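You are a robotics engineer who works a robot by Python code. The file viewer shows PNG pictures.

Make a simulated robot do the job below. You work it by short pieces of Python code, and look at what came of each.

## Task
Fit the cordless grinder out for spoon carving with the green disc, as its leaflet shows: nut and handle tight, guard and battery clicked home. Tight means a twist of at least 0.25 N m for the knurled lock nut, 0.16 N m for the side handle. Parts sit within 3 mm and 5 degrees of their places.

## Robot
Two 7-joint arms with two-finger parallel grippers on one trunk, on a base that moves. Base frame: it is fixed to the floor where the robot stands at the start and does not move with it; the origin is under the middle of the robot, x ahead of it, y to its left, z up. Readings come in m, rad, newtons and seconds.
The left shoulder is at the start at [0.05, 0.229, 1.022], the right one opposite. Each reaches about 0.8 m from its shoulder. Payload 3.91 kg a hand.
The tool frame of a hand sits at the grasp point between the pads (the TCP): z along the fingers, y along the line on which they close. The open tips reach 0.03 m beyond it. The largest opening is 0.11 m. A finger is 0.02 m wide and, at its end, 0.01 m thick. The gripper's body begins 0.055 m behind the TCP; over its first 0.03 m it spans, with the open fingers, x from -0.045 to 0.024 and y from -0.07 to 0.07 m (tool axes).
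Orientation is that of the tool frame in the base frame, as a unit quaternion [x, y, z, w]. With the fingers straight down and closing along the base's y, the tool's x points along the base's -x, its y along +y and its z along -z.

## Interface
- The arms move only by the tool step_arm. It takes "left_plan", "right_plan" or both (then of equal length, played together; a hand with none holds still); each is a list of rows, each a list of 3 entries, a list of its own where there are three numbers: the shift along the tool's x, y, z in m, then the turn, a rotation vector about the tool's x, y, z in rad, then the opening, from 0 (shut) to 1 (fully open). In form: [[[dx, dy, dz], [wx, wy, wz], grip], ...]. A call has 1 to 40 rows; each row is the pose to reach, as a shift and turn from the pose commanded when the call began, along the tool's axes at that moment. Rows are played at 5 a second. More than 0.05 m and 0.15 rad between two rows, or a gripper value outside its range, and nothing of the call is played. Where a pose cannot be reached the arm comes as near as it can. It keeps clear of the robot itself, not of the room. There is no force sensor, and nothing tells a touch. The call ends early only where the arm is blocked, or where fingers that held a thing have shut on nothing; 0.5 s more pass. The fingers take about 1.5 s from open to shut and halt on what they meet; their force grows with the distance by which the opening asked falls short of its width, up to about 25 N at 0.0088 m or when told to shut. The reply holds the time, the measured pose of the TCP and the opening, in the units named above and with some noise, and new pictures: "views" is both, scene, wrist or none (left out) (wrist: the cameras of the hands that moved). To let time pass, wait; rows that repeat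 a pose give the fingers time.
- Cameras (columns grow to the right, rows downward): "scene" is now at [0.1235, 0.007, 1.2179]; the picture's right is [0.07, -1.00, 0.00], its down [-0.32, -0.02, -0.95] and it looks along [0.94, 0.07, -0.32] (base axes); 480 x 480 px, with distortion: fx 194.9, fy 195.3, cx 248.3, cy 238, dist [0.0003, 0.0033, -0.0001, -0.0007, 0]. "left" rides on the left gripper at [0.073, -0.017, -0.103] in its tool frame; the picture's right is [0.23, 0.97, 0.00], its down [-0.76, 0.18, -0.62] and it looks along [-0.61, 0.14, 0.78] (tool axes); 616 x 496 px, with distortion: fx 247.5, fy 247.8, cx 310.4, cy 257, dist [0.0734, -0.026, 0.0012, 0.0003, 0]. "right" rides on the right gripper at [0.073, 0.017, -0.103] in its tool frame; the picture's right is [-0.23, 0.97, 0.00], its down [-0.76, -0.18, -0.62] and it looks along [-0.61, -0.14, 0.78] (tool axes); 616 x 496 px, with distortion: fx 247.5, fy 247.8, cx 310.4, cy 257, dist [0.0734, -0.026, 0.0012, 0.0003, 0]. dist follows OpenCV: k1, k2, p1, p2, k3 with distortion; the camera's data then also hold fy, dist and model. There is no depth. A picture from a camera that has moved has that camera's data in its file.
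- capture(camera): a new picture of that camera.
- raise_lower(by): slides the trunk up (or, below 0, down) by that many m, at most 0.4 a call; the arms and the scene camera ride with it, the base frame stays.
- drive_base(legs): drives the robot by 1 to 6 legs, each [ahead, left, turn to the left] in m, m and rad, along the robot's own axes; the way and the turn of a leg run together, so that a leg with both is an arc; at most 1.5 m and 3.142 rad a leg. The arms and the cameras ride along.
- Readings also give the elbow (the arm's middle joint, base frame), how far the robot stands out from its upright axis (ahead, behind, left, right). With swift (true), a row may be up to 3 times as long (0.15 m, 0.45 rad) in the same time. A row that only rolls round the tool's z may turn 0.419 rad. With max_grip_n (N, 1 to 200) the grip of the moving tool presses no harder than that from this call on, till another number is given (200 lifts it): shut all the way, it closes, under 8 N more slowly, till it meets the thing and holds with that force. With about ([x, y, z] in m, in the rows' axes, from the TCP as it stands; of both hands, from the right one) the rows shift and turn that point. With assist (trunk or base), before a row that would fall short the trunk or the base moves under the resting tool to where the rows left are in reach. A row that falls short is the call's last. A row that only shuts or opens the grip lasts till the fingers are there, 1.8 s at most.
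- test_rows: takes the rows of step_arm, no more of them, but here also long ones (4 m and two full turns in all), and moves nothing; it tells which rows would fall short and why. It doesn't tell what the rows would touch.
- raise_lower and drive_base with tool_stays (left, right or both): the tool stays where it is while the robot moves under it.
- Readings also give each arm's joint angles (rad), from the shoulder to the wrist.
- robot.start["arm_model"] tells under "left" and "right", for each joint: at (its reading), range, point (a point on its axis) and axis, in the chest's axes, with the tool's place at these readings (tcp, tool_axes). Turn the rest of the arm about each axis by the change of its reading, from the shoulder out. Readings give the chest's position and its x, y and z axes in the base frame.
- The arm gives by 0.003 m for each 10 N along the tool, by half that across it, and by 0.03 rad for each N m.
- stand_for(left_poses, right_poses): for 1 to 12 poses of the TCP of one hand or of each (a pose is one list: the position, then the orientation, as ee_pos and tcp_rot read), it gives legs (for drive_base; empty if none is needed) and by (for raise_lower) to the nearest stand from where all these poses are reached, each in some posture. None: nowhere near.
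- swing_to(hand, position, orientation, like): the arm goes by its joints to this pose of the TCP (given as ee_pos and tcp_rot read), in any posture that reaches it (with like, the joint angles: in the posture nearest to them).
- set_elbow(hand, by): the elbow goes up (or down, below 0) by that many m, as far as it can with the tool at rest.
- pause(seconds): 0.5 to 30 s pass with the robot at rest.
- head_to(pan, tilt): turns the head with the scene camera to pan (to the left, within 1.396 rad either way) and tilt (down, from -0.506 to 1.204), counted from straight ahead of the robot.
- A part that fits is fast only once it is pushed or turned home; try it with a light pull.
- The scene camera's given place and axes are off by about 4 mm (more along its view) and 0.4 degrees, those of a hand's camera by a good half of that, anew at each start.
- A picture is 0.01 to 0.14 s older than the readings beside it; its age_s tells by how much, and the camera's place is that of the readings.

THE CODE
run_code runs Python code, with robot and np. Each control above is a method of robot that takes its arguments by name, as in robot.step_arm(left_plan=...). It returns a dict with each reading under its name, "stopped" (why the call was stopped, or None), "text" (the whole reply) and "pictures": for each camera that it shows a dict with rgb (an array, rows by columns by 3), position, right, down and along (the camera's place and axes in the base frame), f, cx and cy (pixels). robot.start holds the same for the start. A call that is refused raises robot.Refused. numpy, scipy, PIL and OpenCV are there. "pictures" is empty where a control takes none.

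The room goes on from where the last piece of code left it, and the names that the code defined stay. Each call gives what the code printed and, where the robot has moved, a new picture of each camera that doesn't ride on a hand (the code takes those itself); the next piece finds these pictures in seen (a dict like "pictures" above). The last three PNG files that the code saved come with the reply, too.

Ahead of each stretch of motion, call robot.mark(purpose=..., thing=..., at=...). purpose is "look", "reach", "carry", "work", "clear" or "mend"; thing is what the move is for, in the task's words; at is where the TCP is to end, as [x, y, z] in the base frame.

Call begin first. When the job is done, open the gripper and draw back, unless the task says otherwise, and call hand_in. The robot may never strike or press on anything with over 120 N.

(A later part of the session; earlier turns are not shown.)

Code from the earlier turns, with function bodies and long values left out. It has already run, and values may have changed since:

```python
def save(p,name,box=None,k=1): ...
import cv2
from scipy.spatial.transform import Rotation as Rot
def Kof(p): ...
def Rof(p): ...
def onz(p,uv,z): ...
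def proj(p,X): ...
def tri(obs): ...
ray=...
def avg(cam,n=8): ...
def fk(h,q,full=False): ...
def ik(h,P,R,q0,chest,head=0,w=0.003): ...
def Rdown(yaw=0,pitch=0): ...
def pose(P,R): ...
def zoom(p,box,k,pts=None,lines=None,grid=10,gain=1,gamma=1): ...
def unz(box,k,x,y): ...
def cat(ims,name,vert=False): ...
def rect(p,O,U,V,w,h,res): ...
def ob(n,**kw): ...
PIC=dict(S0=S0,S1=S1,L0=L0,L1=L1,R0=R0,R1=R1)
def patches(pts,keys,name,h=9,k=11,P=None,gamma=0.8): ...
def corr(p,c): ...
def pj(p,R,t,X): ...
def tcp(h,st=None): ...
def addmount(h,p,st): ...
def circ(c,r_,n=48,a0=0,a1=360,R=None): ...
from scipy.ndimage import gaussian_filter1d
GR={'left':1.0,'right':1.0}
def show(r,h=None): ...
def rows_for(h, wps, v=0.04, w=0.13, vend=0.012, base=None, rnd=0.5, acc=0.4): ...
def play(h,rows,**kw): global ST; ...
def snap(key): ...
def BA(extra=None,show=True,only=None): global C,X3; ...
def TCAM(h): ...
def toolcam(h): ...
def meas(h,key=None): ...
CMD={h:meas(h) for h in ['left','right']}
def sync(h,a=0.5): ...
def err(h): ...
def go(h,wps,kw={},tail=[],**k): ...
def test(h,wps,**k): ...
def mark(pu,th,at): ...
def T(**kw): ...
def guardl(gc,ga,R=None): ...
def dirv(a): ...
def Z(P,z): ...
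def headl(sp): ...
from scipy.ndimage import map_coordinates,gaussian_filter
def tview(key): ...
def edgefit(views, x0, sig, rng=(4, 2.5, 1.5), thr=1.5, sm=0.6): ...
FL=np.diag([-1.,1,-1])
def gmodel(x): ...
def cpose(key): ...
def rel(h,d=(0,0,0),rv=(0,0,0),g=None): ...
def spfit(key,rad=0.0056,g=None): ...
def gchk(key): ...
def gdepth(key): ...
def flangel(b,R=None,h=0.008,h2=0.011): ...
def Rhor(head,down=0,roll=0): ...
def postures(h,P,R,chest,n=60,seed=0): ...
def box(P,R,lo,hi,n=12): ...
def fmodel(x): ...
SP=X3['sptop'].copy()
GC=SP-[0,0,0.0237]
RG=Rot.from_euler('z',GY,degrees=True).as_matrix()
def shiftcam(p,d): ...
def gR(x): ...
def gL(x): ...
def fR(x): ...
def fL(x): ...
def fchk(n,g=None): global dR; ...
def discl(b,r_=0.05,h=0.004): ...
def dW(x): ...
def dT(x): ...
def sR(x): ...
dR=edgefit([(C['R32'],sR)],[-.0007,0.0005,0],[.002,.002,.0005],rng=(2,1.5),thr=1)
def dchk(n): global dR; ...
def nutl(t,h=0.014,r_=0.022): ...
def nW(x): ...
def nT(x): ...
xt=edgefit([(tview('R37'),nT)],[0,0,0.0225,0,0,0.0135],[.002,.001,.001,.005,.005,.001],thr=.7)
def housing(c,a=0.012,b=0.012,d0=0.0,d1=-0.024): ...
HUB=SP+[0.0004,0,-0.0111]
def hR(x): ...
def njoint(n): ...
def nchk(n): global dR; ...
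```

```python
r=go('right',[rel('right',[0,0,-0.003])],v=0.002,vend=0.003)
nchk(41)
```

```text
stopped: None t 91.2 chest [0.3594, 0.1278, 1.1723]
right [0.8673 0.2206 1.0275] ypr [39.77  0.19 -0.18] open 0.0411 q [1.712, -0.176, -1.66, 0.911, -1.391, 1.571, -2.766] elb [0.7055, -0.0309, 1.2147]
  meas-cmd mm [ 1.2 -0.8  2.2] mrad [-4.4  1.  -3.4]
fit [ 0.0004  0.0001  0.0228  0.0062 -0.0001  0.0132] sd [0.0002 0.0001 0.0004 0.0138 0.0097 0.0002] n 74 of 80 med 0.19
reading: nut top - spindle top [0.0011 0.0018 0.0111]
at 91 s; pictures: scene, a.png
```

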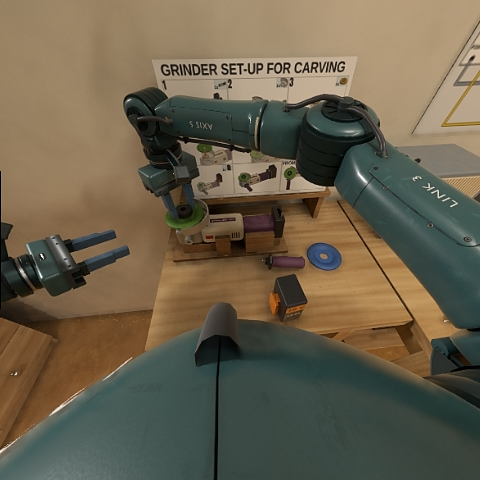

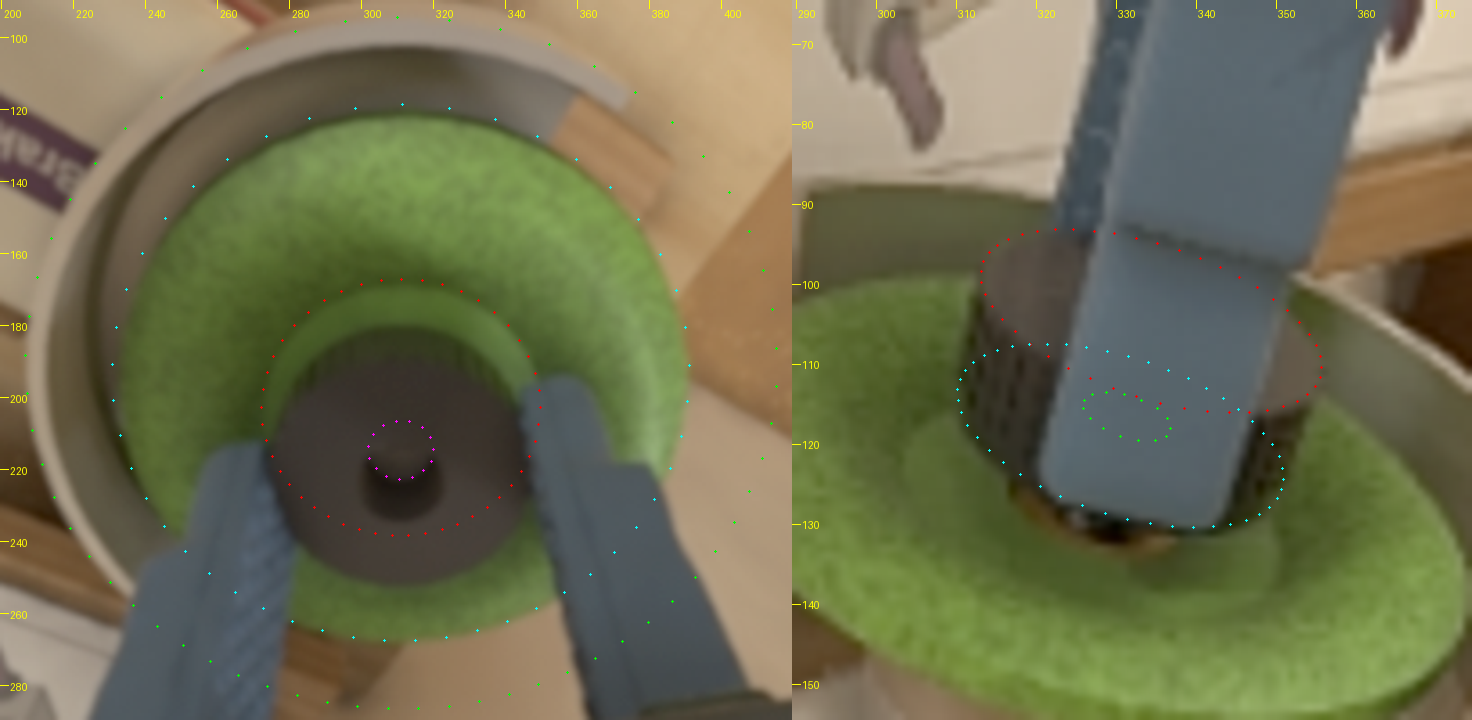

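```python
def roll(h,deg,dz=0,step=0.36,g=None,tail=[],head=[],kw={}):
    g=GR[h] if g is None else g
    a=np.radians(deg);n=max(1,int(np.ceil(abs(a)/step+1)))
    wv=np.ones(n)
    if n>2: wv[0]=wv[-1]=0.5
    f=np.cumsum(wv)/wv.sum()
    rows=[[[0,0,0],[0,0,0],x] for x in head]+[[[0,0,float(dz*t)],[0,0,float(a*t)],g] for t in f]
    rows+=[[rows[-1][0],rows[-1][1],x] for x in tail]
    r=play(h,rows,**kw);P0,R0_=CMD[h]
    CMD[h]=(P0+R0_@np.array(rows[-1][0]),R0_@Rot.from_rotvec(rows[-1][1]).as_matrix());r['err']=err(h);return r
mark('work','lock nut',Z(SP,1.0185))
r=roll('right',172,step=0.25)
nchk(42)
```

```text
stopped: None t 94.3 chest [0.3594, 0.1277, 1.1723]
right [0.8669 0.2202 1.0247] ypr [-131.74   -0.3     0.12] open 0.0411 q [1.801, -0.19, -1.833, 0.913, -1.204, 1.484, 0.202] elb [0.7041, -0.0298, 1.2377]
  meas-cmd mm [-0.4 -1.3  0.4] mrad [-5.5  2.5  4.9]
fit [ 0.0004  0.      0.0224  0.0056 -0.0069  0.0132] sd [0.0002 0.0001 0.0004 0.0112 0.0096 0.0002] n 79 of 80 med 0.18
reading: nut top - spindle top [-0.0007  0.0017  0.0108]
at 94 s; pictures: scene, a.png
```

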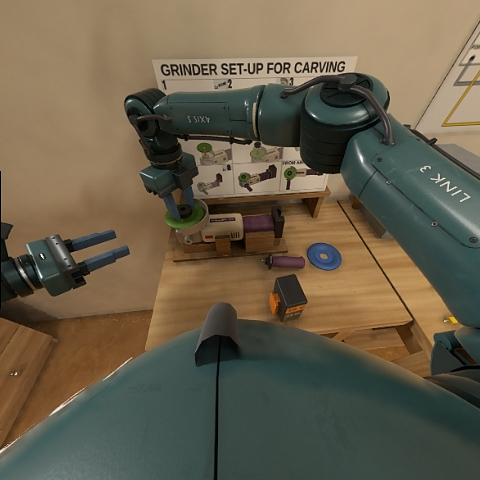

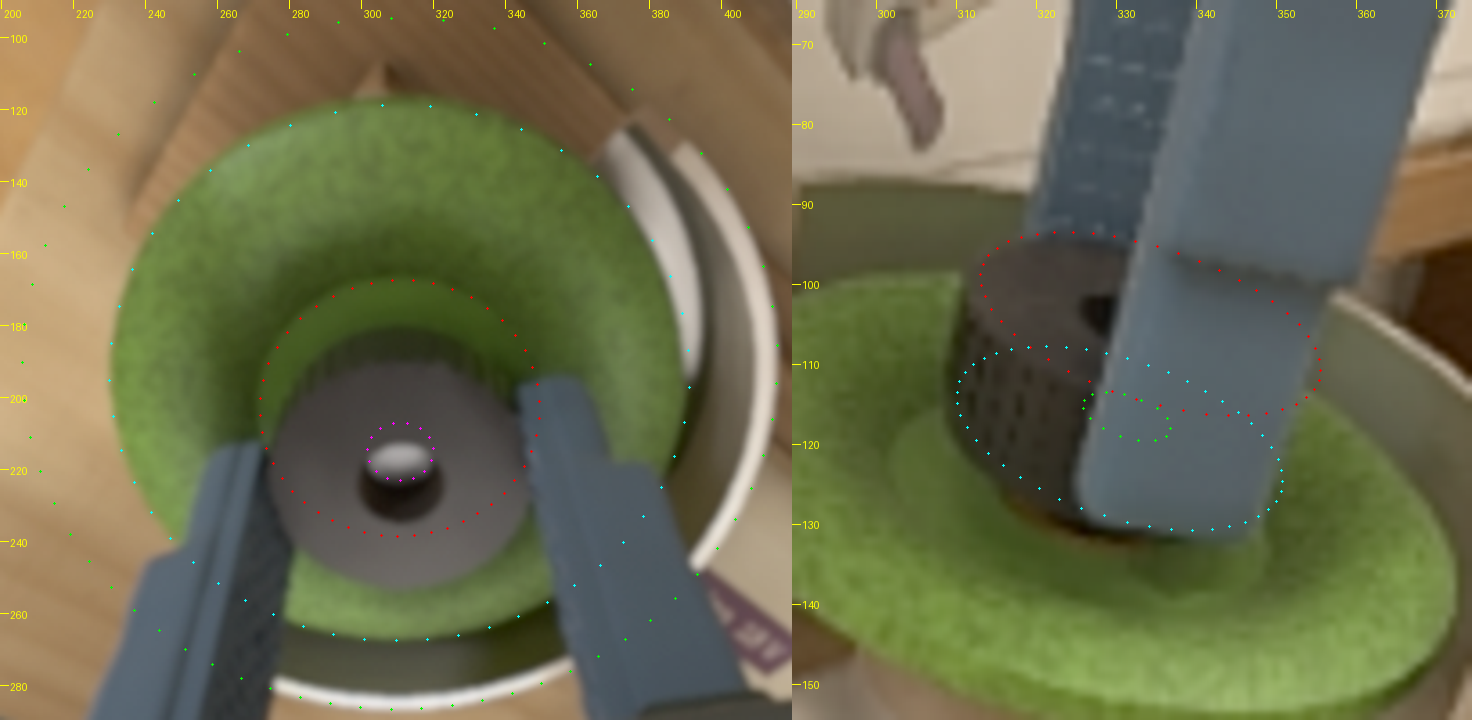

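```python
zoom(C['L18'],(245,0,300,110),9).save('a.png')
zoom(C['R42'],(0,0,616,400),2,gamma=.7,grid=50).save('b.png')
g=PIC['L18']['rgb'].astype(float).mean(2);pts=[]
for v in range(2,98,8):
    row=g[v,255:272];d=np.diff(row);i=d.argmax();u=255+i+.5+(d[i+1]-d[i-1])/(2*(2*d[i]-d[i-1]-d[i+1]))
    o,dd=ray(C['L18'],(u,v));pts.append(o+dd*(0.2244-0.053*0.16*0.04-o[1])/dd[1])
pts=np.array(pts);k=np.polyfit(pts[:,2],pts[:,0],1);print(pts[[0,-1]],k,np.polyval(k,[1.11,1.13]))
hs=housing(TCAM('right'));rr=np.hypot(hs[:,0],hs[:,1]);print(rr.max(),hs[rr.argmax()],(np.polyval(k,1.018-hs[:,2])-SP[0]-rr).min())
def nutz(n):
    cL=dict(C['L18'],rgb=PIC['L%d'%n]['rgb'])
    a=PIC['L35']['rgb'][140:215,275:365].astype(np.float32).mean(2);b=cL['rgb'][140:215,275:365].astype(np.float32).mean(2)
    _,W=cv2.findTransformECC(a,b,np.eye(2,3,dtype=np.float32),cv2.MOTION_TRANSLATION,(3,100,1e-6),None,1)
    cL['rgb']=cv2.warpAffine(cL['rgb'],W,(616,496),flags=cv2.INTER_CUBIC|cv2.WARP_INVERSE_MAP);return cL
cat([zoom(nutz(n),(295,80,365,150),9,lines=[circ(SP+[0,0,.011],.021),circ(SP-[0,0,.003],.021)],gamma=.7) for n in (41,42)],'c.png')
```

```text
[[0.9646 0.2241 1.0441]
 [0.9535 0.2241 0.9795]] [0.1651 0.7918] [0.975  0.9783]
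0.10083434926929441 [ 0.1004  0.0095 -0.1127] 0.011039286904927226
at 94 s; pictures: a.png, b.png, c.png
```

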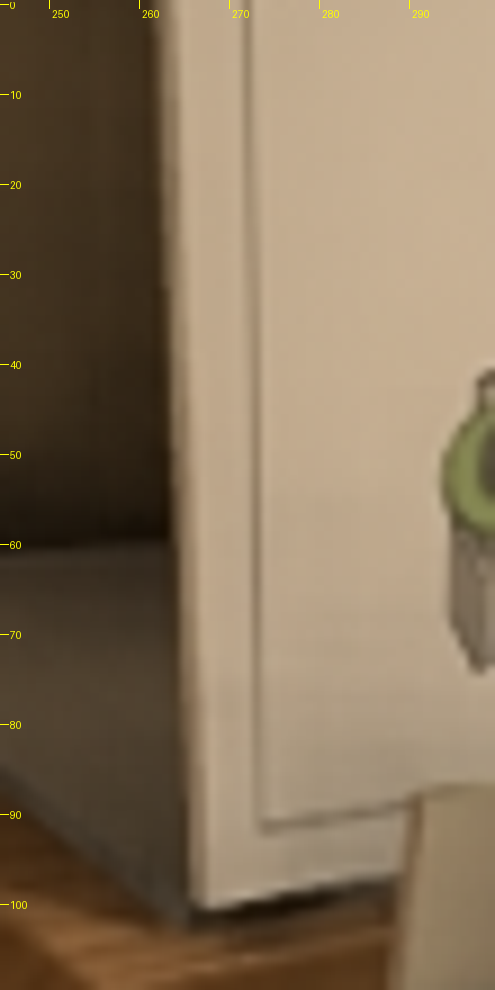

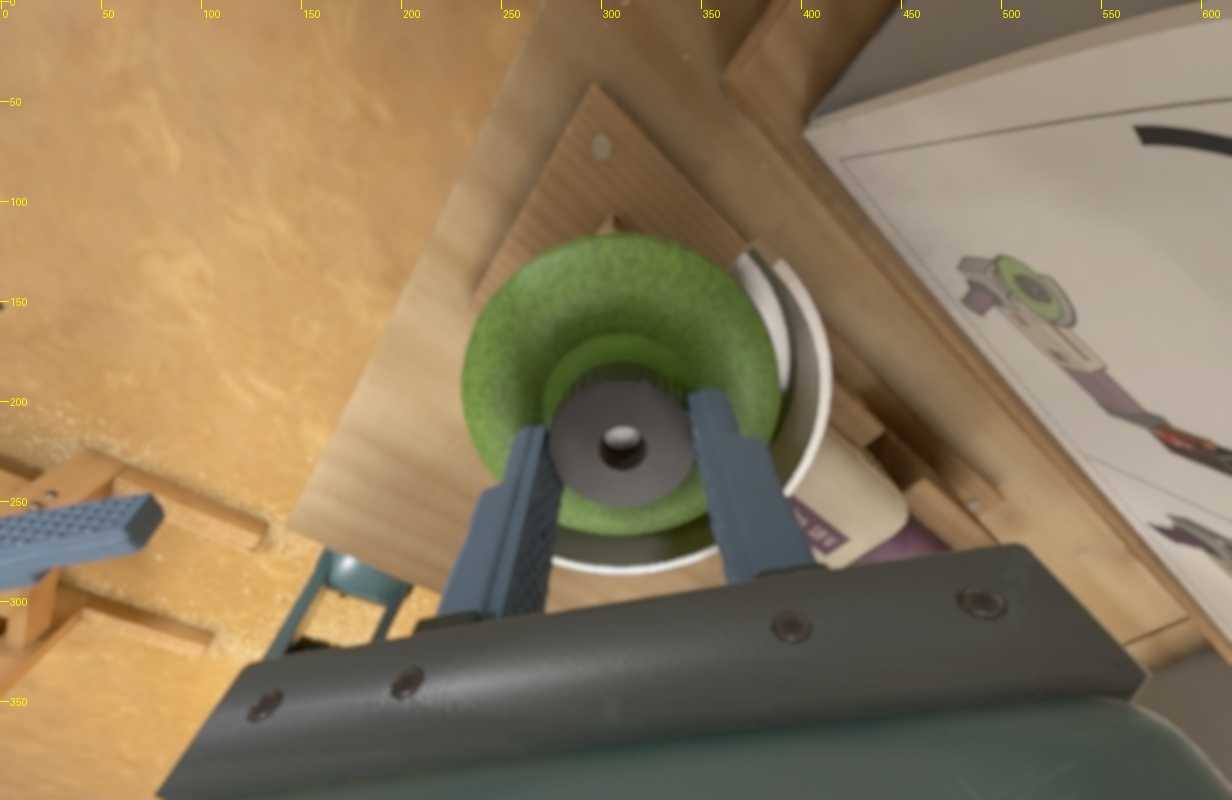

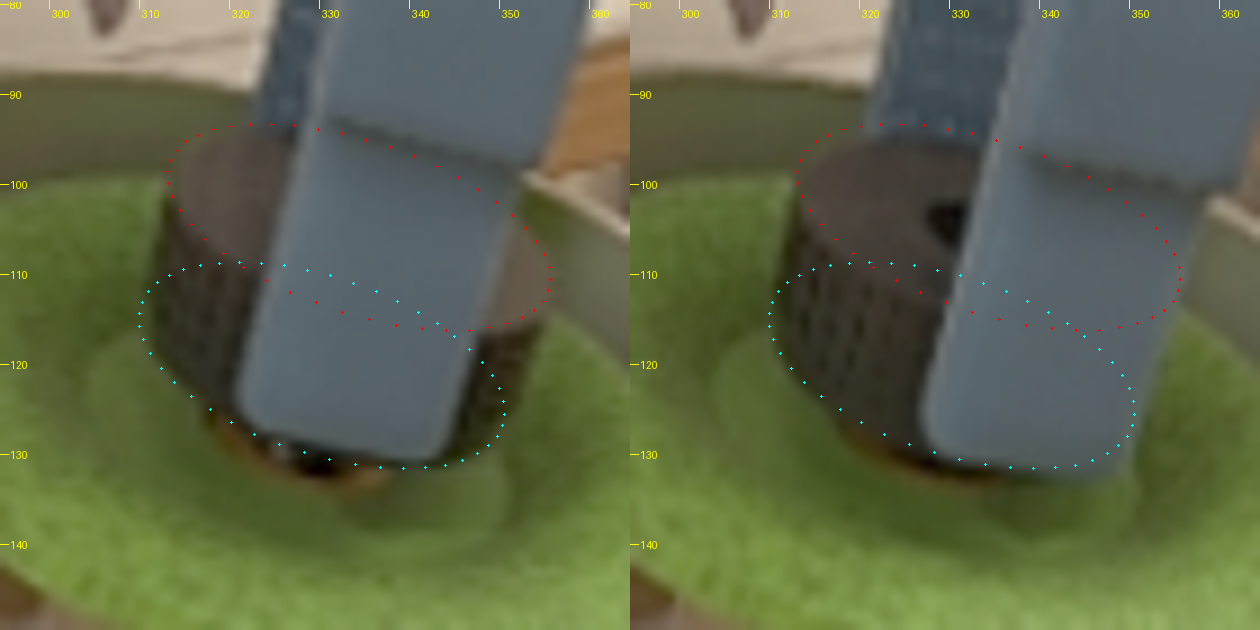

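```python
o1,a=ray(C['L18'],(264.3,2));_,b=ray(C['L18'],(266.3,98));nrm=np.cross(a,b)
E=[]
for uv in [(403,66),(500,43),(614,16)]:
    o,d=ray(C['R42'],uv);E.append(o+d*((o1-o)@nrm)/(d@nrm))
E=np.array(E);print(E);k2=np.polyfit(E[:,2],E[:,0],1);cl=np.polyval(k2,1.13)-SP[0]-0.1008;print('clear',cl)
if cl>0.007:
    r=roll('right',153,dz=0.0003,step=0.2)
    nchk(43)
    cat([zoom(nutz(n),(295,80,365,150),9,lines=[circ(SP+[0,0,.011],.021),circ(SP-[0,0,.003],.021)],gamma=.7) for n in (42,43)],'c.png')
```

```text
[[0.9258 0.2679 1.1337]
 [0.9254 0.2679 1.1306]
 [0.9236 0.2697 1.132 ]]
clear -0.04283872606909689
at 94 s; pictures: none, as the robot has not moved
```

```python
o1,a=ray(C['S1'],(227.6,151));_,b=ray(C['S1'],(226.3,269.8));nrm=np.cross(a,b)
E=[]
for c_,uv in [('R42',(403,66)),('R42',(500,43)),('R42',(614,16)),('L18',(264.3,2)),('L18',(266.3,98))]:
    o,d=ray(C[c_],uv);E.append(o+d*((o1-o)@nrm)/(d@nrm))
E=np.array(E);print(E);k2=np.polyfit(E[:,2],E[:,0],1);cl=np.polyval(k2,1.13)-SP[0]-0.1008;print('clear',cl)
if cl>0.007:
    r=roll('right',153,dz=0.0003,step=0.2)
    nchk(43)
    cat([zoom(nutz(n),(295,80,365,150),9,lines=[circ(SP+[0,0,.011],.021),circ(SP-[0,0,.003],.021)],gamma=.7) for n in (42,43)],'c.png')
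```

```text
[[0.9487 0.224  0.9698]
 [0.9585 0.2228 1.0332]
 [0.964  0.2224 1.0617]
 [0.9627 0.2229 1.0447]
 [0.9515 0.2244 0.9725]]
clear 0.007464938475805982
stopped: None t 97.6 chest [0.3598, 0.1283, 1.172]
right [0.8686 0.2218 1.0239] ypr [74.89 -0.32  0.04] open 0.0411 q [1.923, -0.234, -2.075, 0.922, -0.929, 1.351, 2.813] elb [0.6905, -0.0174, 1.2645]
  meas-cmd mm [ 2.1 -0.3 -0.7] mrad [ 4.4 -0.7 -1.4]
fit [ 0.0005  0.0001  0.0218  0.0033 -0.0116  0.0132] sd [0.0002 0.0001 0.0004 0.0108 0.009  0.0002] n 80 of 80 med 0.2
reading: nut top - spindle top [0.0019 0.0015 0.0093]
at 98 s; pictures: scene, a.png, c.png
```

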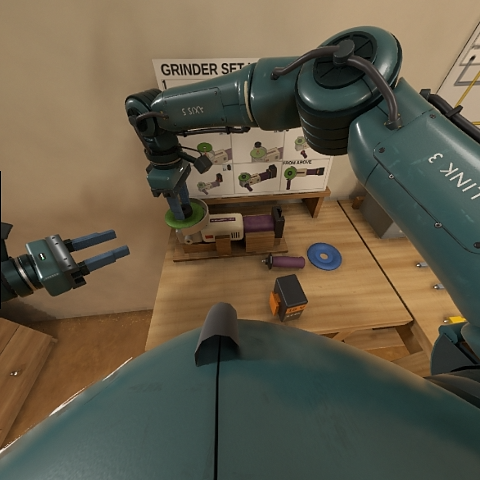

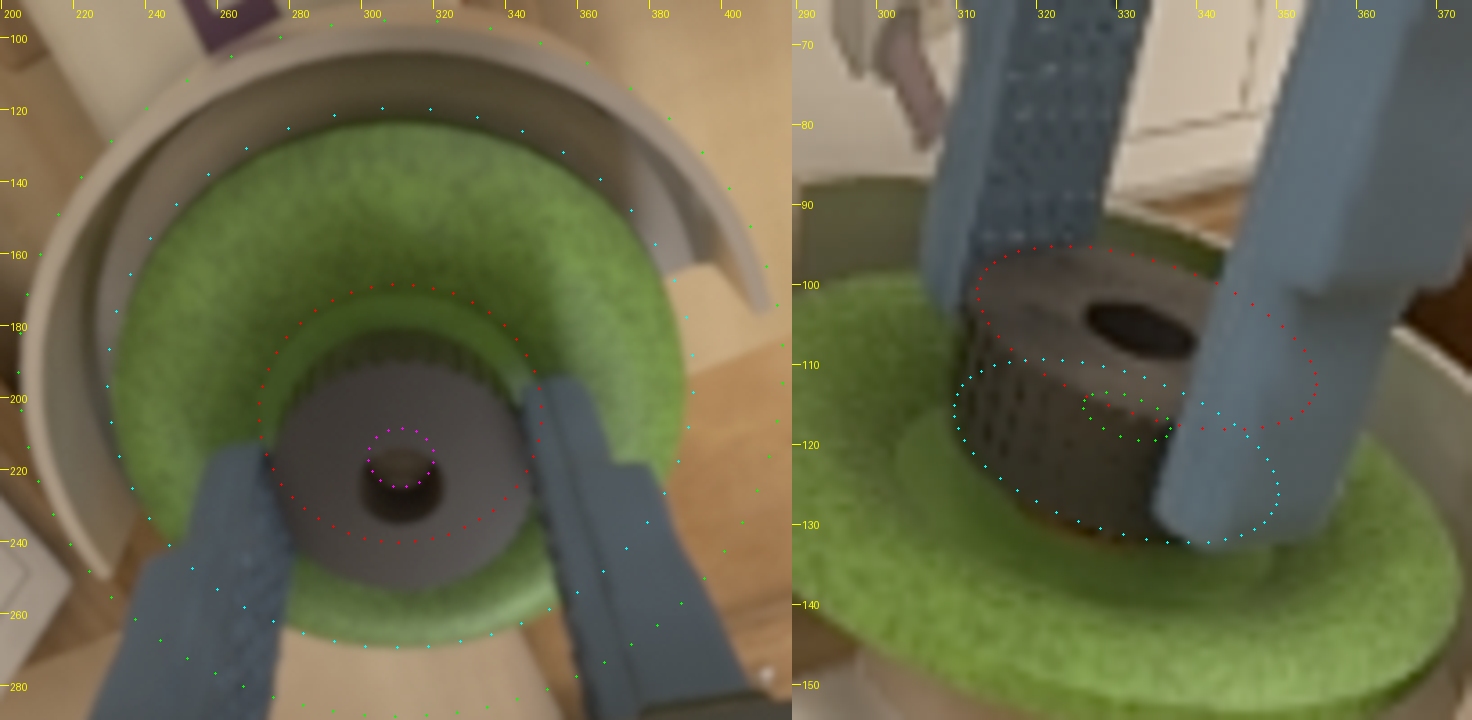

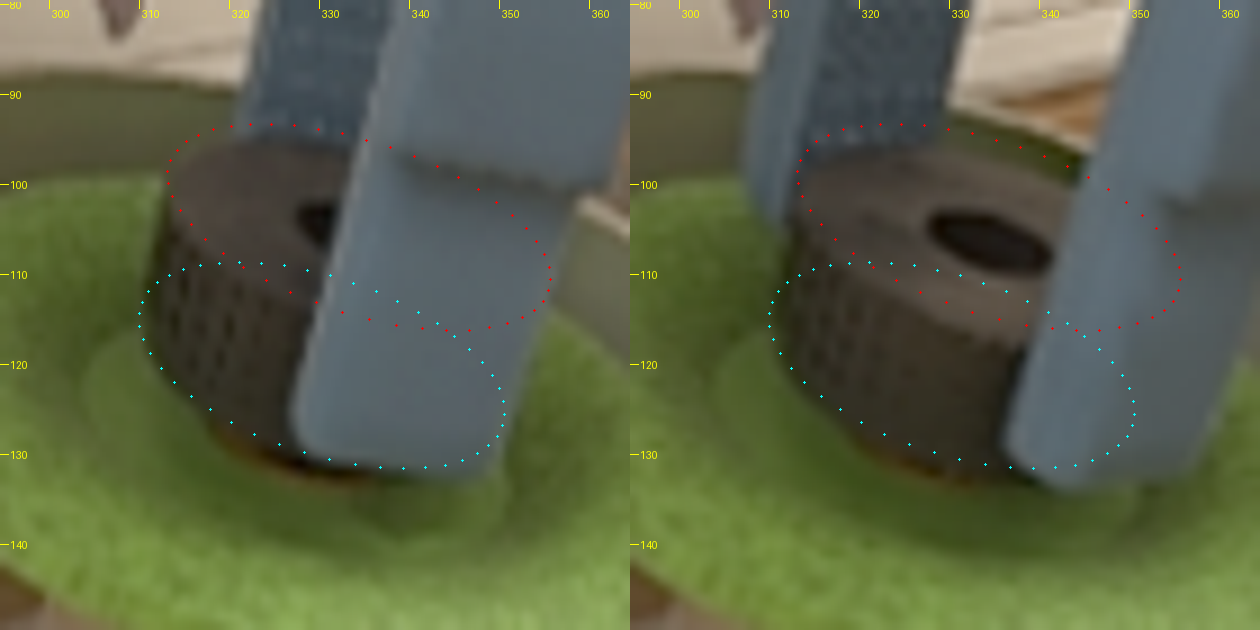

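```python
def nh(n,g):
    c=nutz(n);x=edgefit([(c,lambda x:[circ(SP+x[:3],.0068,30)])],[0,0,g],[.0002,.0002,.003],rng=(2.5,1.5),thr=1);return x[2],c
h43,_=nh(43,0.008)
r=roll('right',-325,dz=-0.0025,g=0.48,head=[0.48])
nchk(44);h44,_=nh(44,h43)
```

```text
fit [-0.0005 -0.      0.0093] sd [0.0002 0.0002 0.0001] n 30 of 30 med 0.09
stopped: None t 101.8 chest [0.3602, 0.1276, 1.1715]
right [0.8682 0.2213 1.024 ] ypr [39.88 -0.22 -0.08] open 0.0531 q [1.712, -0.169, -1.66, 0.925, -1.396, 1.564, -2.763] elb [0.7097, -0.031, 1.2116]
  meas-cmd mm [ 0.9  0.  -2.6] mrad [ 1.8 -3.4 -1. ]
fit [-0.0006 -0.0003  0.0222  0.0138 -0.0065  0.0132] sd [0.0002 0.0001 0.0004 0.0127 0.0091 0.0002] n 79 of 80 med 0.21
reading: nut top - spindle top [0.001  0.0035 0.01  ]
fit [-0.     -0.      0.0109] sd [0.0002 0.0002 0.0002] n 20 of 30 med 0.31
at 102 s; pictures: scene, a.png
```

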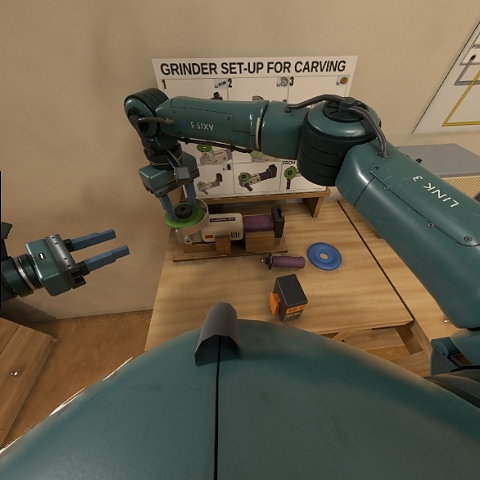

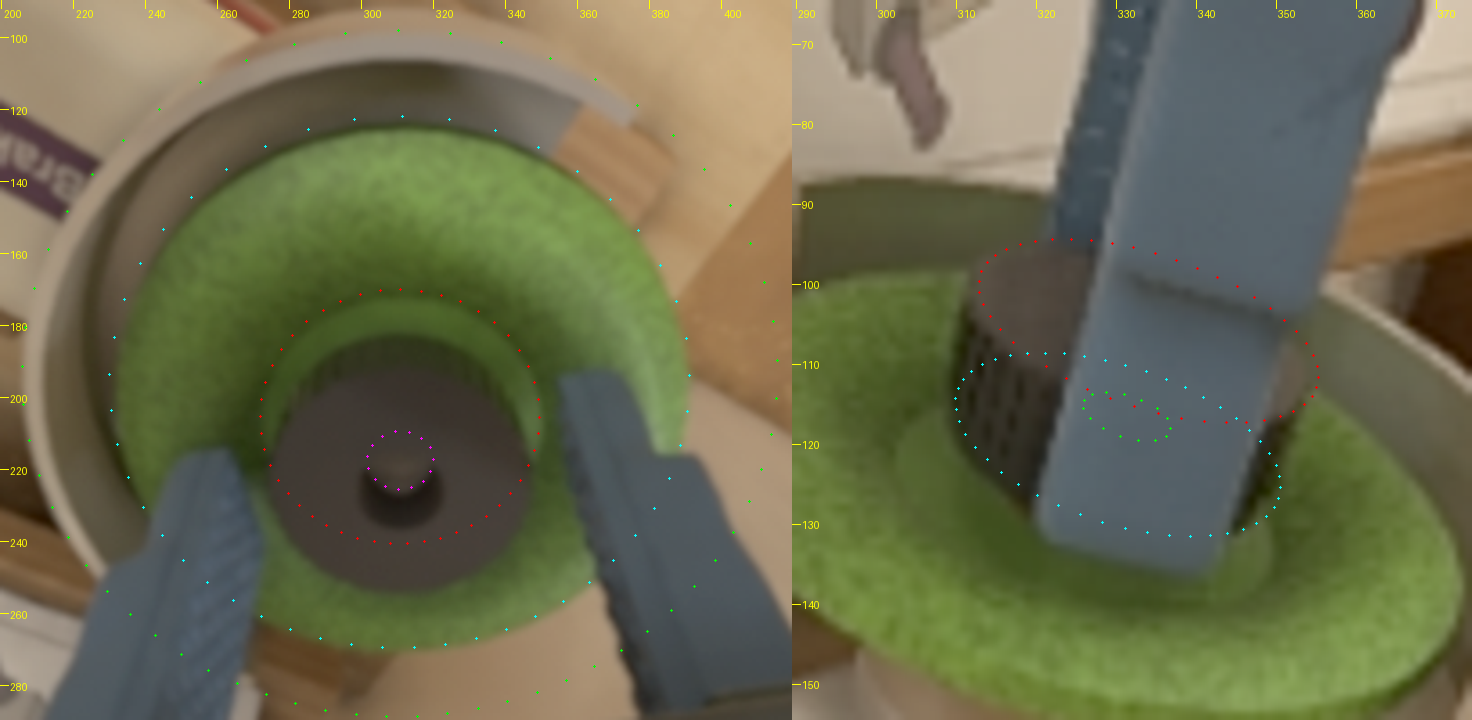

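```python
HN=[h43];n=45
for i in range(3):
    if i: r=roll('right',-325,dz=0,g=0.48,head=[0.48])
    r=roll('right',325,dz=0.0017,g=0.0,head=[0.0],kw=dict(max_grip_n=15))
    snap('L%d'%n);snap('R%d'%n);h,c=nh(n,HN[-1]-0.0017);HN.append(h);n+=1
    print('HN',np.array(HN)*1000)
    if r['stopped'] or HN[-2]-HN[-1]<0.0012 or abs(r['err'][5])>12: break
cat([zoom(nutz(k),(295,80,365,150),5.4,lines=[circ(SP+[0,0,.011],.021)],gamma=.7) for k in [43]+list(range(45,n))],'c.png')
zoom(C['R%d'%(n-1)],(200,90,420,290),4,gamma=.7,grid=20).save('a.png')
```

```text
stopped: None t 106.4 chest [0.3607, 0.1279, 1.172]
right [0.8682 0.2208 1.0227] ypr [74.47 -0.02 -0.16] open 0.0412 q [1.918, -0.229, -2.061, 0.93, -0.948, 1.354, 2.833] elb [0.6902, -0.0167, 1.2654]
  meas-cmd mm [ 1.3 -0.9 -2.1] mrad [ 0.8 -1.7 -8.1]
fit [-0.0005 -0.      0.0077] sd [0.0002 0.0002 0.0001] n 30 of 30 med 0.09
HN [9.3389 7.707 ]
stopped: None t 110.6 chest [0.3595, 0.1274, 1.173]
right [0.8673 0.222  1.0231] ypr [39.77 -0.07 -0.15] open 0.0528 q [1.705, -0.171, -1.655, 0.923, -1.405, 1.567, -2.761] elb [0.7082, -0.0342, 1.2083]
  meas-cmd mm [ 0.9 -0.1 -1.5] mrad [-1.3 -2.3 -2.4]
stopped: None t 115.4 chest [0.3596, 0.1285, 1.1711]
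right [0.868  0.2211 1.0198] ypr [74.56  0.    0.  ] open 0.0382 q [1.916, -0.234, -2.065, 0.922, -0.946, 1.358, 2.829] elb [0.6914, -0.0175, 1.2617]
  meas-cmd mm [ 1.1 -0.6 -2.2] mrad [-0.9  0.2 -7.4]
fit [-0.0003 -0.0001  0.0059] sd [0.0002 0.0002 0.0002] n 30 of 30 med 0.08
HN [9.3389 7.707  5.8583]
stopped: None t 119.7 chest [0.3594, 0.1284, 1.1716]
right [0.8679 0.2192 1.0215] ypr [39.99 -0.22 -0.08] open 0.0534 q [1.707, -0.164, -1.662, 0.932, -1.398, 1.557, -2.761] elb [0.7075, -0.037, 1.2112]
  meas-cmd mm [ 1.1 -1.8 -1.5] mrad [ 1.3 -3.   0.7]
stopped: None t 124.4 chest [0.3601, 0.1284, 1.1729]
right [0.8662 0.2218 1.0196] ypr [74.57 -0.27 -0.21] open 0.0384 q [1.902, -0.223, -2.042, 0.932, -0.977, 1.358, 2.843] elb [0.6925, -0.0177, 1.2591]
  meas-cmd mm [-0.2 -0.  -2.1] mrad [ 2.8 -4.5 -7.4]
fit [-0.0004 -0.0001  0.0042] sd [0.0003 0.0002 0.0002] n 28 of 30 med 0.14
HN [9.3389 7.707  5.8583 4.18  ]
at 124 s; pictures: scene, c.png, a.png
```

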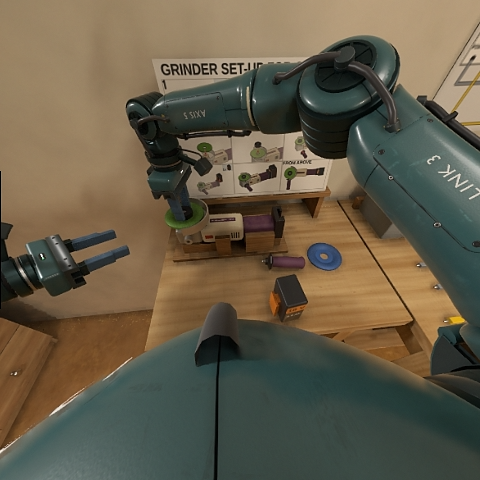

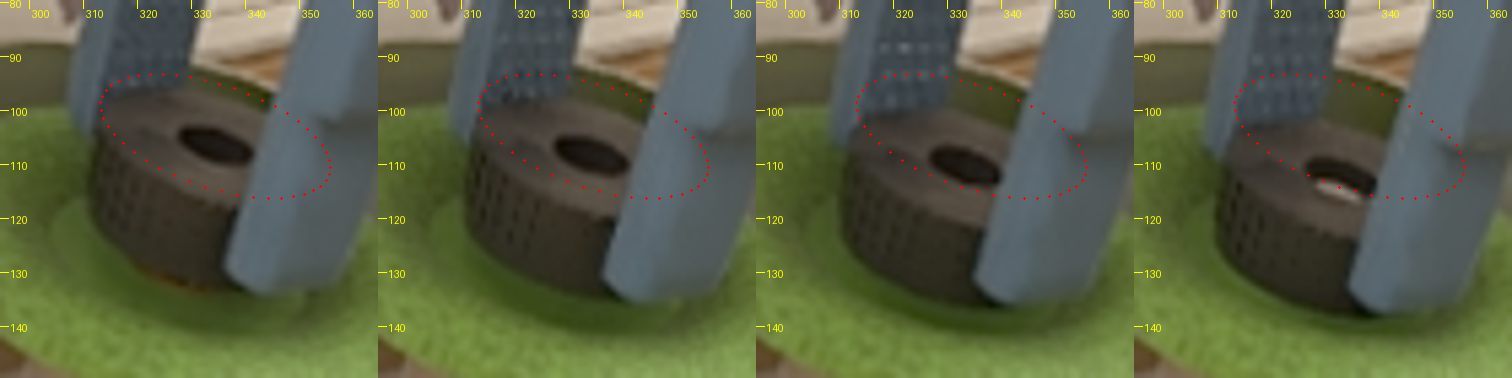

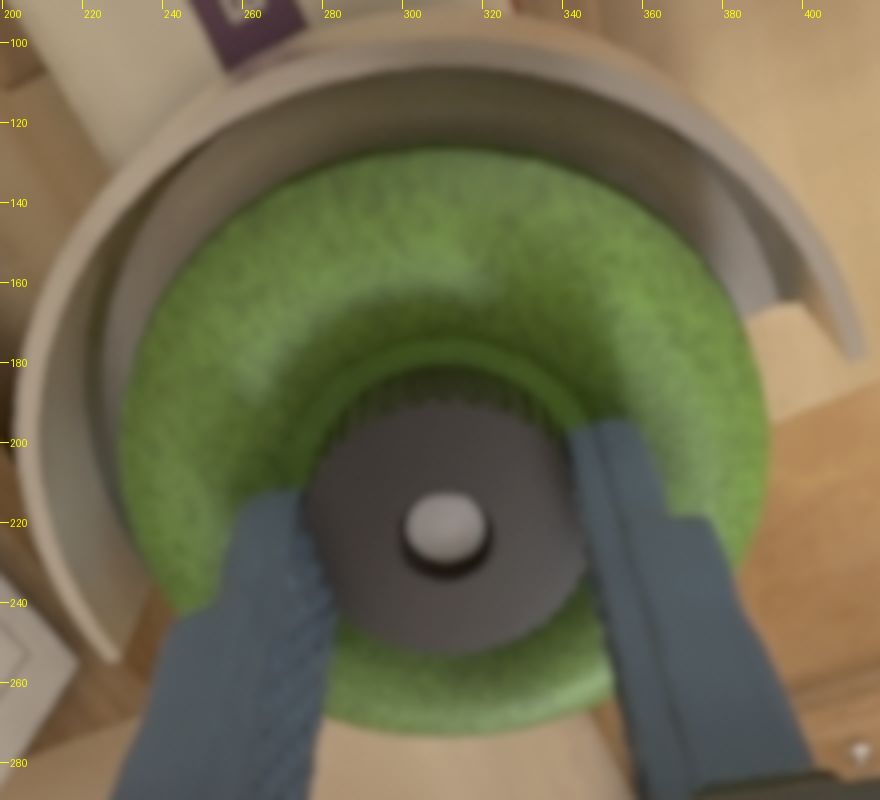

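```python
r=roll('right',-325,dz=0,g=0.48,head=[0.48])
r=roll('right',235,dz=0.0012,g=0.0,head=[0.0],kw=dict(max_grip_n=15))
def nlook():
    global n
    snap('L%d'%n);snap('R%d'%n);c=nutz(n)
    x=edgefit([(c,lambda x:[circ(SP+x[:3],.021,40)])],[-.0004,0,HN[-1]-.0005],[.0002,.0002,.003],rng=(2,1.5),thr=1);HN.append(x[2]);print('HN',np.array(HN)*1000)
    cat([zoom(c,(295,80,365,150),10,lines=[circ(SP+x,.021)],gamma=.6),zoom(C['R%d'%n],(255,160,370,275),6,gamma=.6,grid=20)],'c.png');n+=1
nlook()
```

```text
stopped: None t 128.6 chest [0.3597, 0.1281, 1.1726]
right [0.8659 0.2193 1.0186] ypr [39.73 -0.11 -0.04] open 0.0534 q [1.698, -0.162, -1.655, 0.935, -1.41, 1.56, -2.756] elb [0.7086, -0.0356, 1.2081]
  meas-cmd mm [ 0.2 -2.3 -2.5] mrad [ 1.  -1.6 -3.9]
stopped: None t 132.6 chest [0.3596, 0.1281, 1.1729]
right [0.867  0.2211 1.0195] ypr [165.3    0.11  -0.01] open 0.0411 q [1.82, -0.192, -1.887, 0.93, -1.155, 1.436, 1.302] elb [0.7004, -0.0287, 1.2404]
  meas-cmd mm [ 0.4 -0.1 -1.5] mrad [-0.6 -1.5  4.9]
fit [-0.0005 -0.      0.0032] sd [0.0002 0.0002 0.0002] n 28 of 40 med 0.22
HN [9.3389 7.707  5.8583 4.18   3.1922]
at 133 s; pictures: scene, c.png
```

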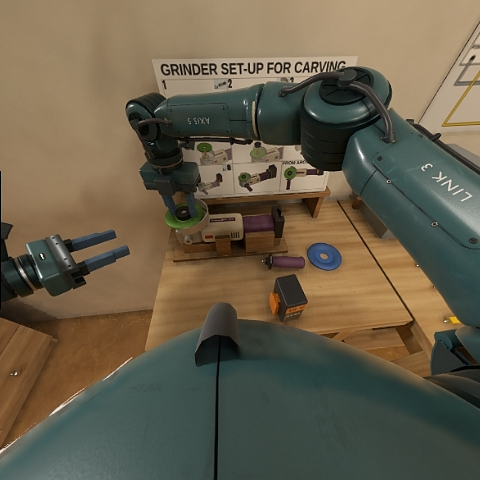

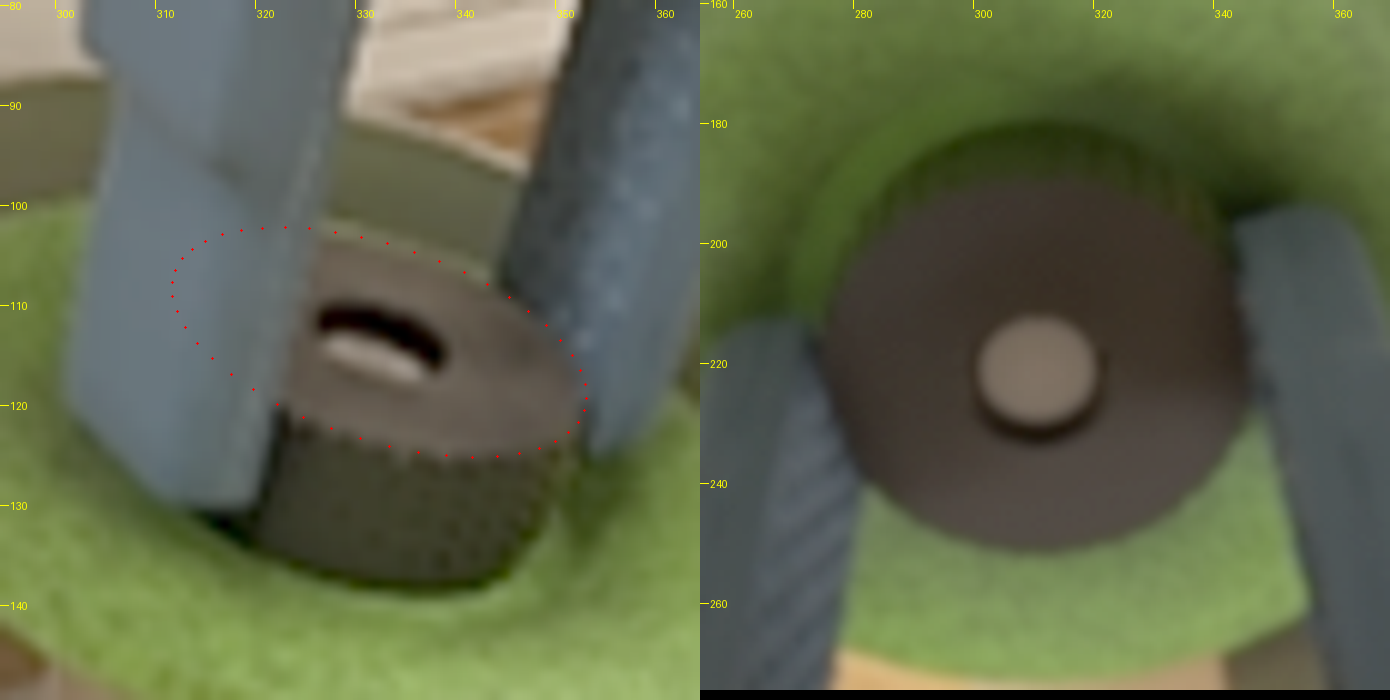

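```python
def knurl(k):
    tv=tview('R%d'%k);x=edgefit([(tv,nT)],xt,[.002,.001,.001,.005,.005,.0002],thr=.7)
    a=np.radians(np.arange(125,225,0.25));zz=np.arange(0.0015,0.011,0.0005)
    X=np.array([x[:3]+np.c_[.0208*np.cos(a),.0208*np.sin(a),-z+0*a]@FL.T for z in zz]);uv=proj(tv,X.reshape(-1,3))
    g=map_coordinates(tv['rgb'].astype(float).mean(2),[uv[:,1],uv[:,0]],order=3).reshape(len(zz),-1).mean(0);g=g-gaussian_filter1d(g,24);g*=np.hanning(len(g))
    Ns=np.arange(20,70);A=np.array([(g*np.exp(-1j*N*a)).sum() for N in Ns]);return Ns,A
def knurlL(k):
    c=nutz(k);a=np.radians(np.arange(70,195,0.25));zz=np.arange(0.002,0.011,0.0005)
    X=np.array([SP+[-.0004,0,0.003]+np.c_[.0208*np.cos(a),.0208*np.sin(a),-z+0*a] for z in zz]);uv=proj(c,X.reshape(-1,3))
    return map_coordinates(c['rgb'].astype(float).mean(2),[uv[:,1],uv[:,0]],order=3).reshape(len(zz),-1)
r=roll('right',41,dz=0.0002,step=0.2)
nlook()
for k in (43,45,46,47,48,49):
    Ns,A=knurl(k);i=abs(A).argmax();print(k,Ns[i],abs(A[i]).round(1),{N:np.degrees(np.angle(A[N-20])).round() for N in (36,40,42,44,48)})
```

```text
stopped: None t 134.2 chest [0.3599, 0.1283, 1.1729]
right [0.8681 0.2218 1.0181] ypr [123.79   0.15  -0.21] open 0.0409 q [1.848, -0.201, -1.943, 0.934, -1.096, 1.407, 2.011] elb [0.6975, -0.0266, 1.246]
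  meas-cmd mm [ 1.4  0.5 -1.9] mrad [ 0.1 -4.9 -1.9]
fit [-0.0004  0.      0.003 ] sd [0.0002 0.0002 0.0002] n 33 of 40 med 0.23
HN [9.3389 7.707  5.8583 4.18   3.1922 3.0118]
fit [ 0.0006  0.0001  0.0216  0.0002 -0.0038  0.0131] sd [0.0003 0.0001 0.0005 0.0047 0.0095 0.0003] n 80 of 80 med 0.17
43 32 90.5 {36: np.float64(-110.0), 40: np.float64(-179.0), 42: np.float64(-155.0), 44: np.float64(-84.0), 48: np.float64(-97.0)}
fit [-0.0003  0.0001  0.022   0.0006 -0.0135  0.0132] sd [0.0002 0.0001 0.0004 0.0049 0.0096 0.0002] n 80 of 80 med 0.19
45 32 83.3 {36: np.float64(69.0), 40: np.float64(-10.0), 42: np.float64(-37.0), 44: np.float64(-154.0), 48: np.float64(44.0)}
fit [-0.0003  0.      0.0228  0.0012 -0.0211  0.0131] sd [0.0002 0.0001 0.0005 0.0053 0.0109 0.0002] n 78 of 80 med 0.15
46 32 99.5 {36: np.float64(-28.0), 40: np.float64(-95.0), 42: np.float64(-87.0), 44: np.float64(-82.0), 48: np.float64(-64.0)}
fit [ 0.      0.0001  0.0229  0.0004 -0.0045  0.0131] sd [0.0002 0.0001 0.0004 0.0049 0.01   0.0002] n 76 of 80 med 0.14
47 32 90.4 {36: np.float64(173.0), 40: np.float64(120.0), 42: np.float64(114.0), 44: np.float64(37.0), 48: np.float64(124.0)}
fit [ 0.0003  0.      0.0237 -0.0007 -0.0026  0.013 ] sd [0.0003 0.0001 0.0005 0.0048 0.0078 0.0004] n 72 of 80 med 0.17
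48 31 63.0 {36: np.float64(169.0), 40: np.float64(162.0), 42: np.float64(137.0), 44: np.float64(43.0), 48: np.float64(2.0)}
fit [-0.0004 -0.0001  0.0233 -0.0005 -0.0034  0.013 ] sd [0.0004 0.0001 0.0006 0.0048 0.0109 0.0006] n 71 of 80 med 0.2
49 32 78.0 {36: np.float64(-166.0), 40: np.float64(150.0), 42: np.float64(106.0), 44: np.float64(57.0), 48: np.float64(155.0)}
at 134 s; pictures: scene, c.png
```

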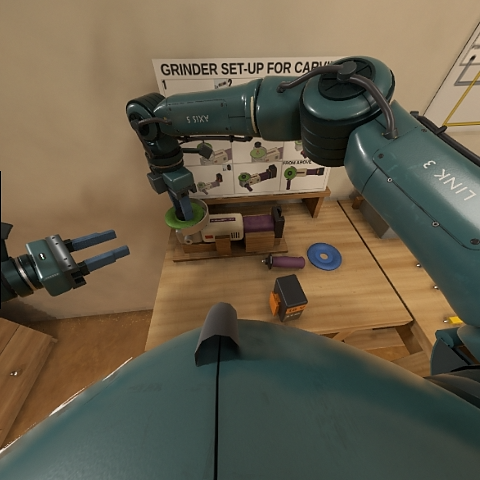

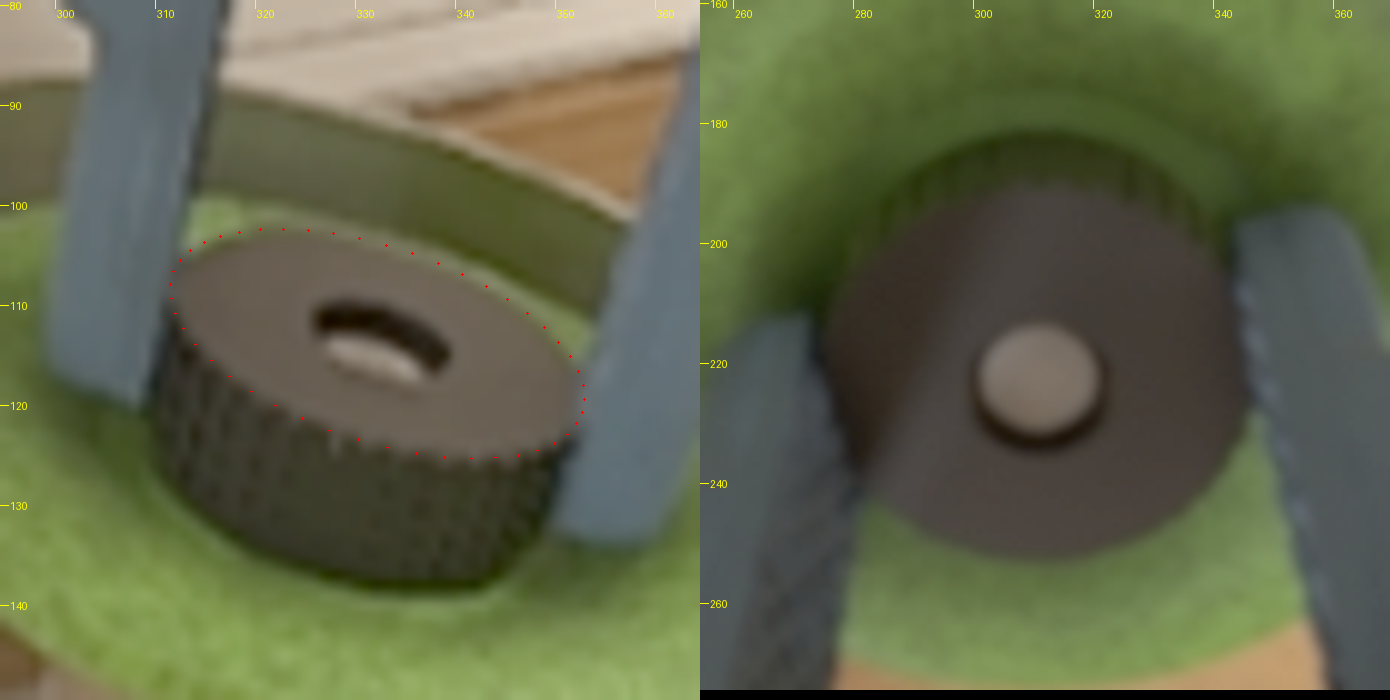

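```python
import io,contextlib
def kph(k):
    with contextlib.redirect_stdout(io.StringIO()): Ns,A=knurl(k)
    g=knurlL(k).mean(0);a=np.radians(np.arange(70,195,0.25));m=(a>np.radians(75))&(a<np.radians(135));g=(g-gaussian_filter1d(g,24))[m]*np.hanning(m.sum());B=(g*np.exp(-32j*a[m])).sum()
    print(k,'in hand',np.degrees(np.angle(A[12])).round(),abs(A[12]).round(),'| in room',np.degrees(np.angle(B)).round(),abs(B).round())
r=roll('right',50.6,dz=0.0002,step=0.2)
nlook()
for k in (43,45,46,47,48,49,50): kph(k)
```

```text
stopped: None t 136.0 chest [0.3597, 0.1281, 1.1726]
right [0.8672 0.2195 1.0168] ypr [73.49  0.16 -0.02] open 0.0413 q [1.906, -0.229, -2.058, 0.929, -0.962, 1.356, 2.854] elb [0.6957, -0.0179, 1.2606]
  meas-cmd mm [ 0.5 -1.3 -1.6] mrad [-3.3 -0.4  1.9]
fit [-0.0003  0.0001  0.0032] sd [0.0002 0.0002 0.0002] n 30 of 40 med 0.24
HN [9.3389 7.707  5.8583 4.18   3.1922 3.0118 3.2193]
43 in hand -78.0 90.0 | in room -87.0 25.0
45 in hand 101.0 83.0 | in room 119.0 28.0
46 in hand 11.0 100.0 | in room 19.0 49.0
47 in hand -151.0 90.0 | in room -122.0 56.0
48 in hand -58.0 59.0 | in room 161.0 195.0
49 in hand -118.0 78.0 | in room -63.0 64.0
50 in hand -132.0 79.0 | in room -63.0 64.0
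at 136 s; pictures: scene, c.png
```

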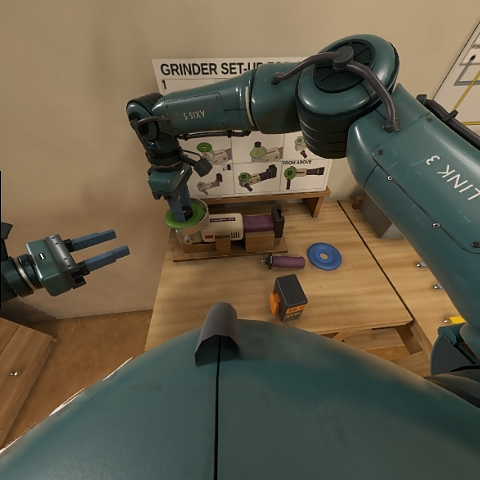

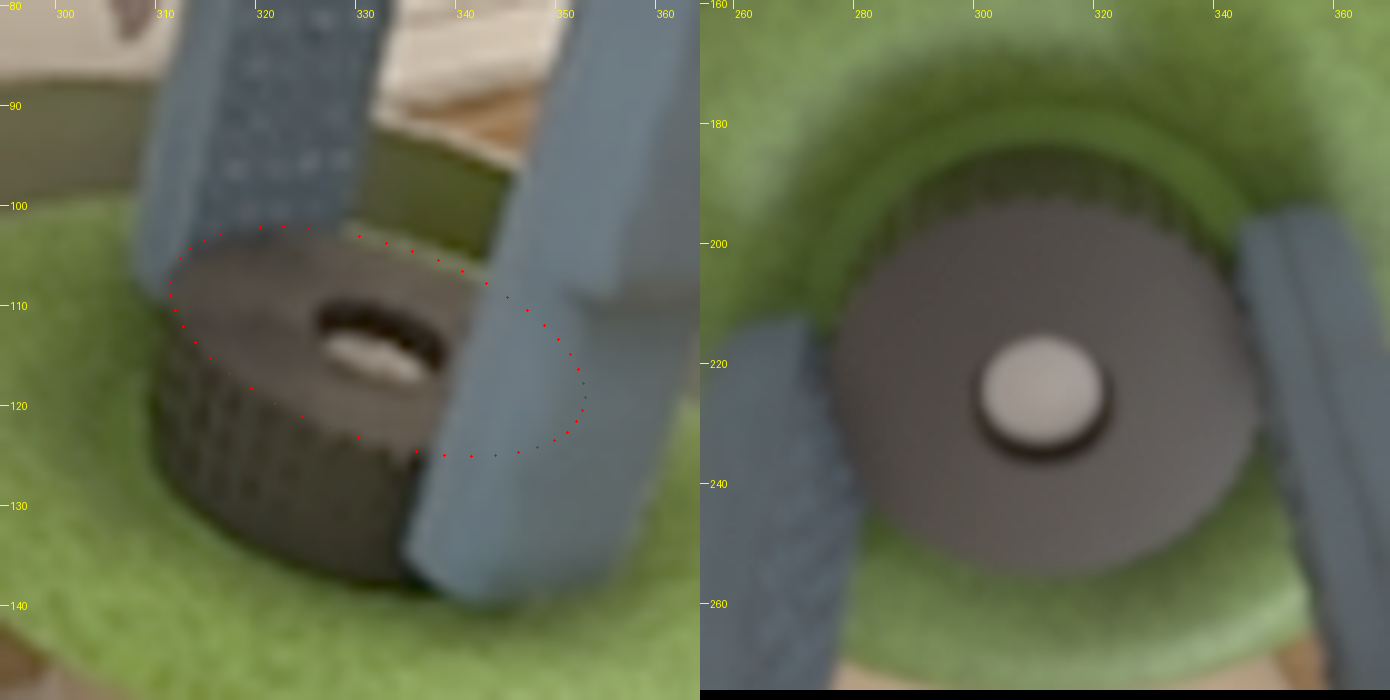

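```python
r=roll('right',6,step=0.03,g=0.0,head=[0.0],kw=dict(max_grip_n=22))
nlook();kph(51)
def campose_delta(ka,kb):
    # fine motion of a hand camera between two pictures of things near the spindle
    a=cv2.cvtColor(PIC[ka]['rgb'],cv2.COLOR_RGB2GRAY);b=cv2.cvtColor(PIC[kb]['rgb'],cv2.COLOR_RGB2GRAY)
    m=np.zeros_like(a);m[5:255,5:610]=255;m[90:300,190:430]=0
    p0=cv2.goodFeaturesToTrack(a,300,0.01,6,mask=m);p1,st,_=cv2.calcOpticalFlowPyrLK(a,b,p0,None,winSize=(21,21))
    ok=st.ravel()>0;p0=p0[ok,0];p1=p1[ok,0]
    A=np.array([onz(C[ka],u,0.85)[:2] for u in p0]);B=np.array([onz(C[ka],u,0.85)[:2] for u in p1])
    M,inl=cv2.estimateAffinePartial2D(A*1000,B*1000,ransacReprojThreshold=0.7)
    print(ka,kb,'hand yaw change mrad',round(-1000*np.arctan2(M[1,0],M[0,0]),1),inl.sum(),len(A))
campose_delta('R50','R51')
```

```text
stopped: None t 137.5 chest [0.3601, 0.1281, 1.1726]
right [0.8667 0.2211 1.0178] ypr [67.25 -0.03 -0.16] open 0.0412 q [1.913, -0.232, -2.068, 0.927, -0.949, 1.351, 2.958] elb [0.6921, -0.016, 1.2625]
  meas-cmd mm [ 0.1 -0.6 -1.9] mrad [-1.8 -2.6 -1.3]
fit [0.0001 0.0001 0.0034] sd [0.0004 0.0002 0.0002] n 35 of 40 med 0.39
HN [9.3389 7.707  5.8583 4.18   3.1922 3.0118 3.2193 3.375 ]
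51 in hand -1.0 73.0 | in room -61.0 64.0
R50 R51 hand yaw change mrad -87.8 21 135
at 137 s; pictures: scene, c.png
```

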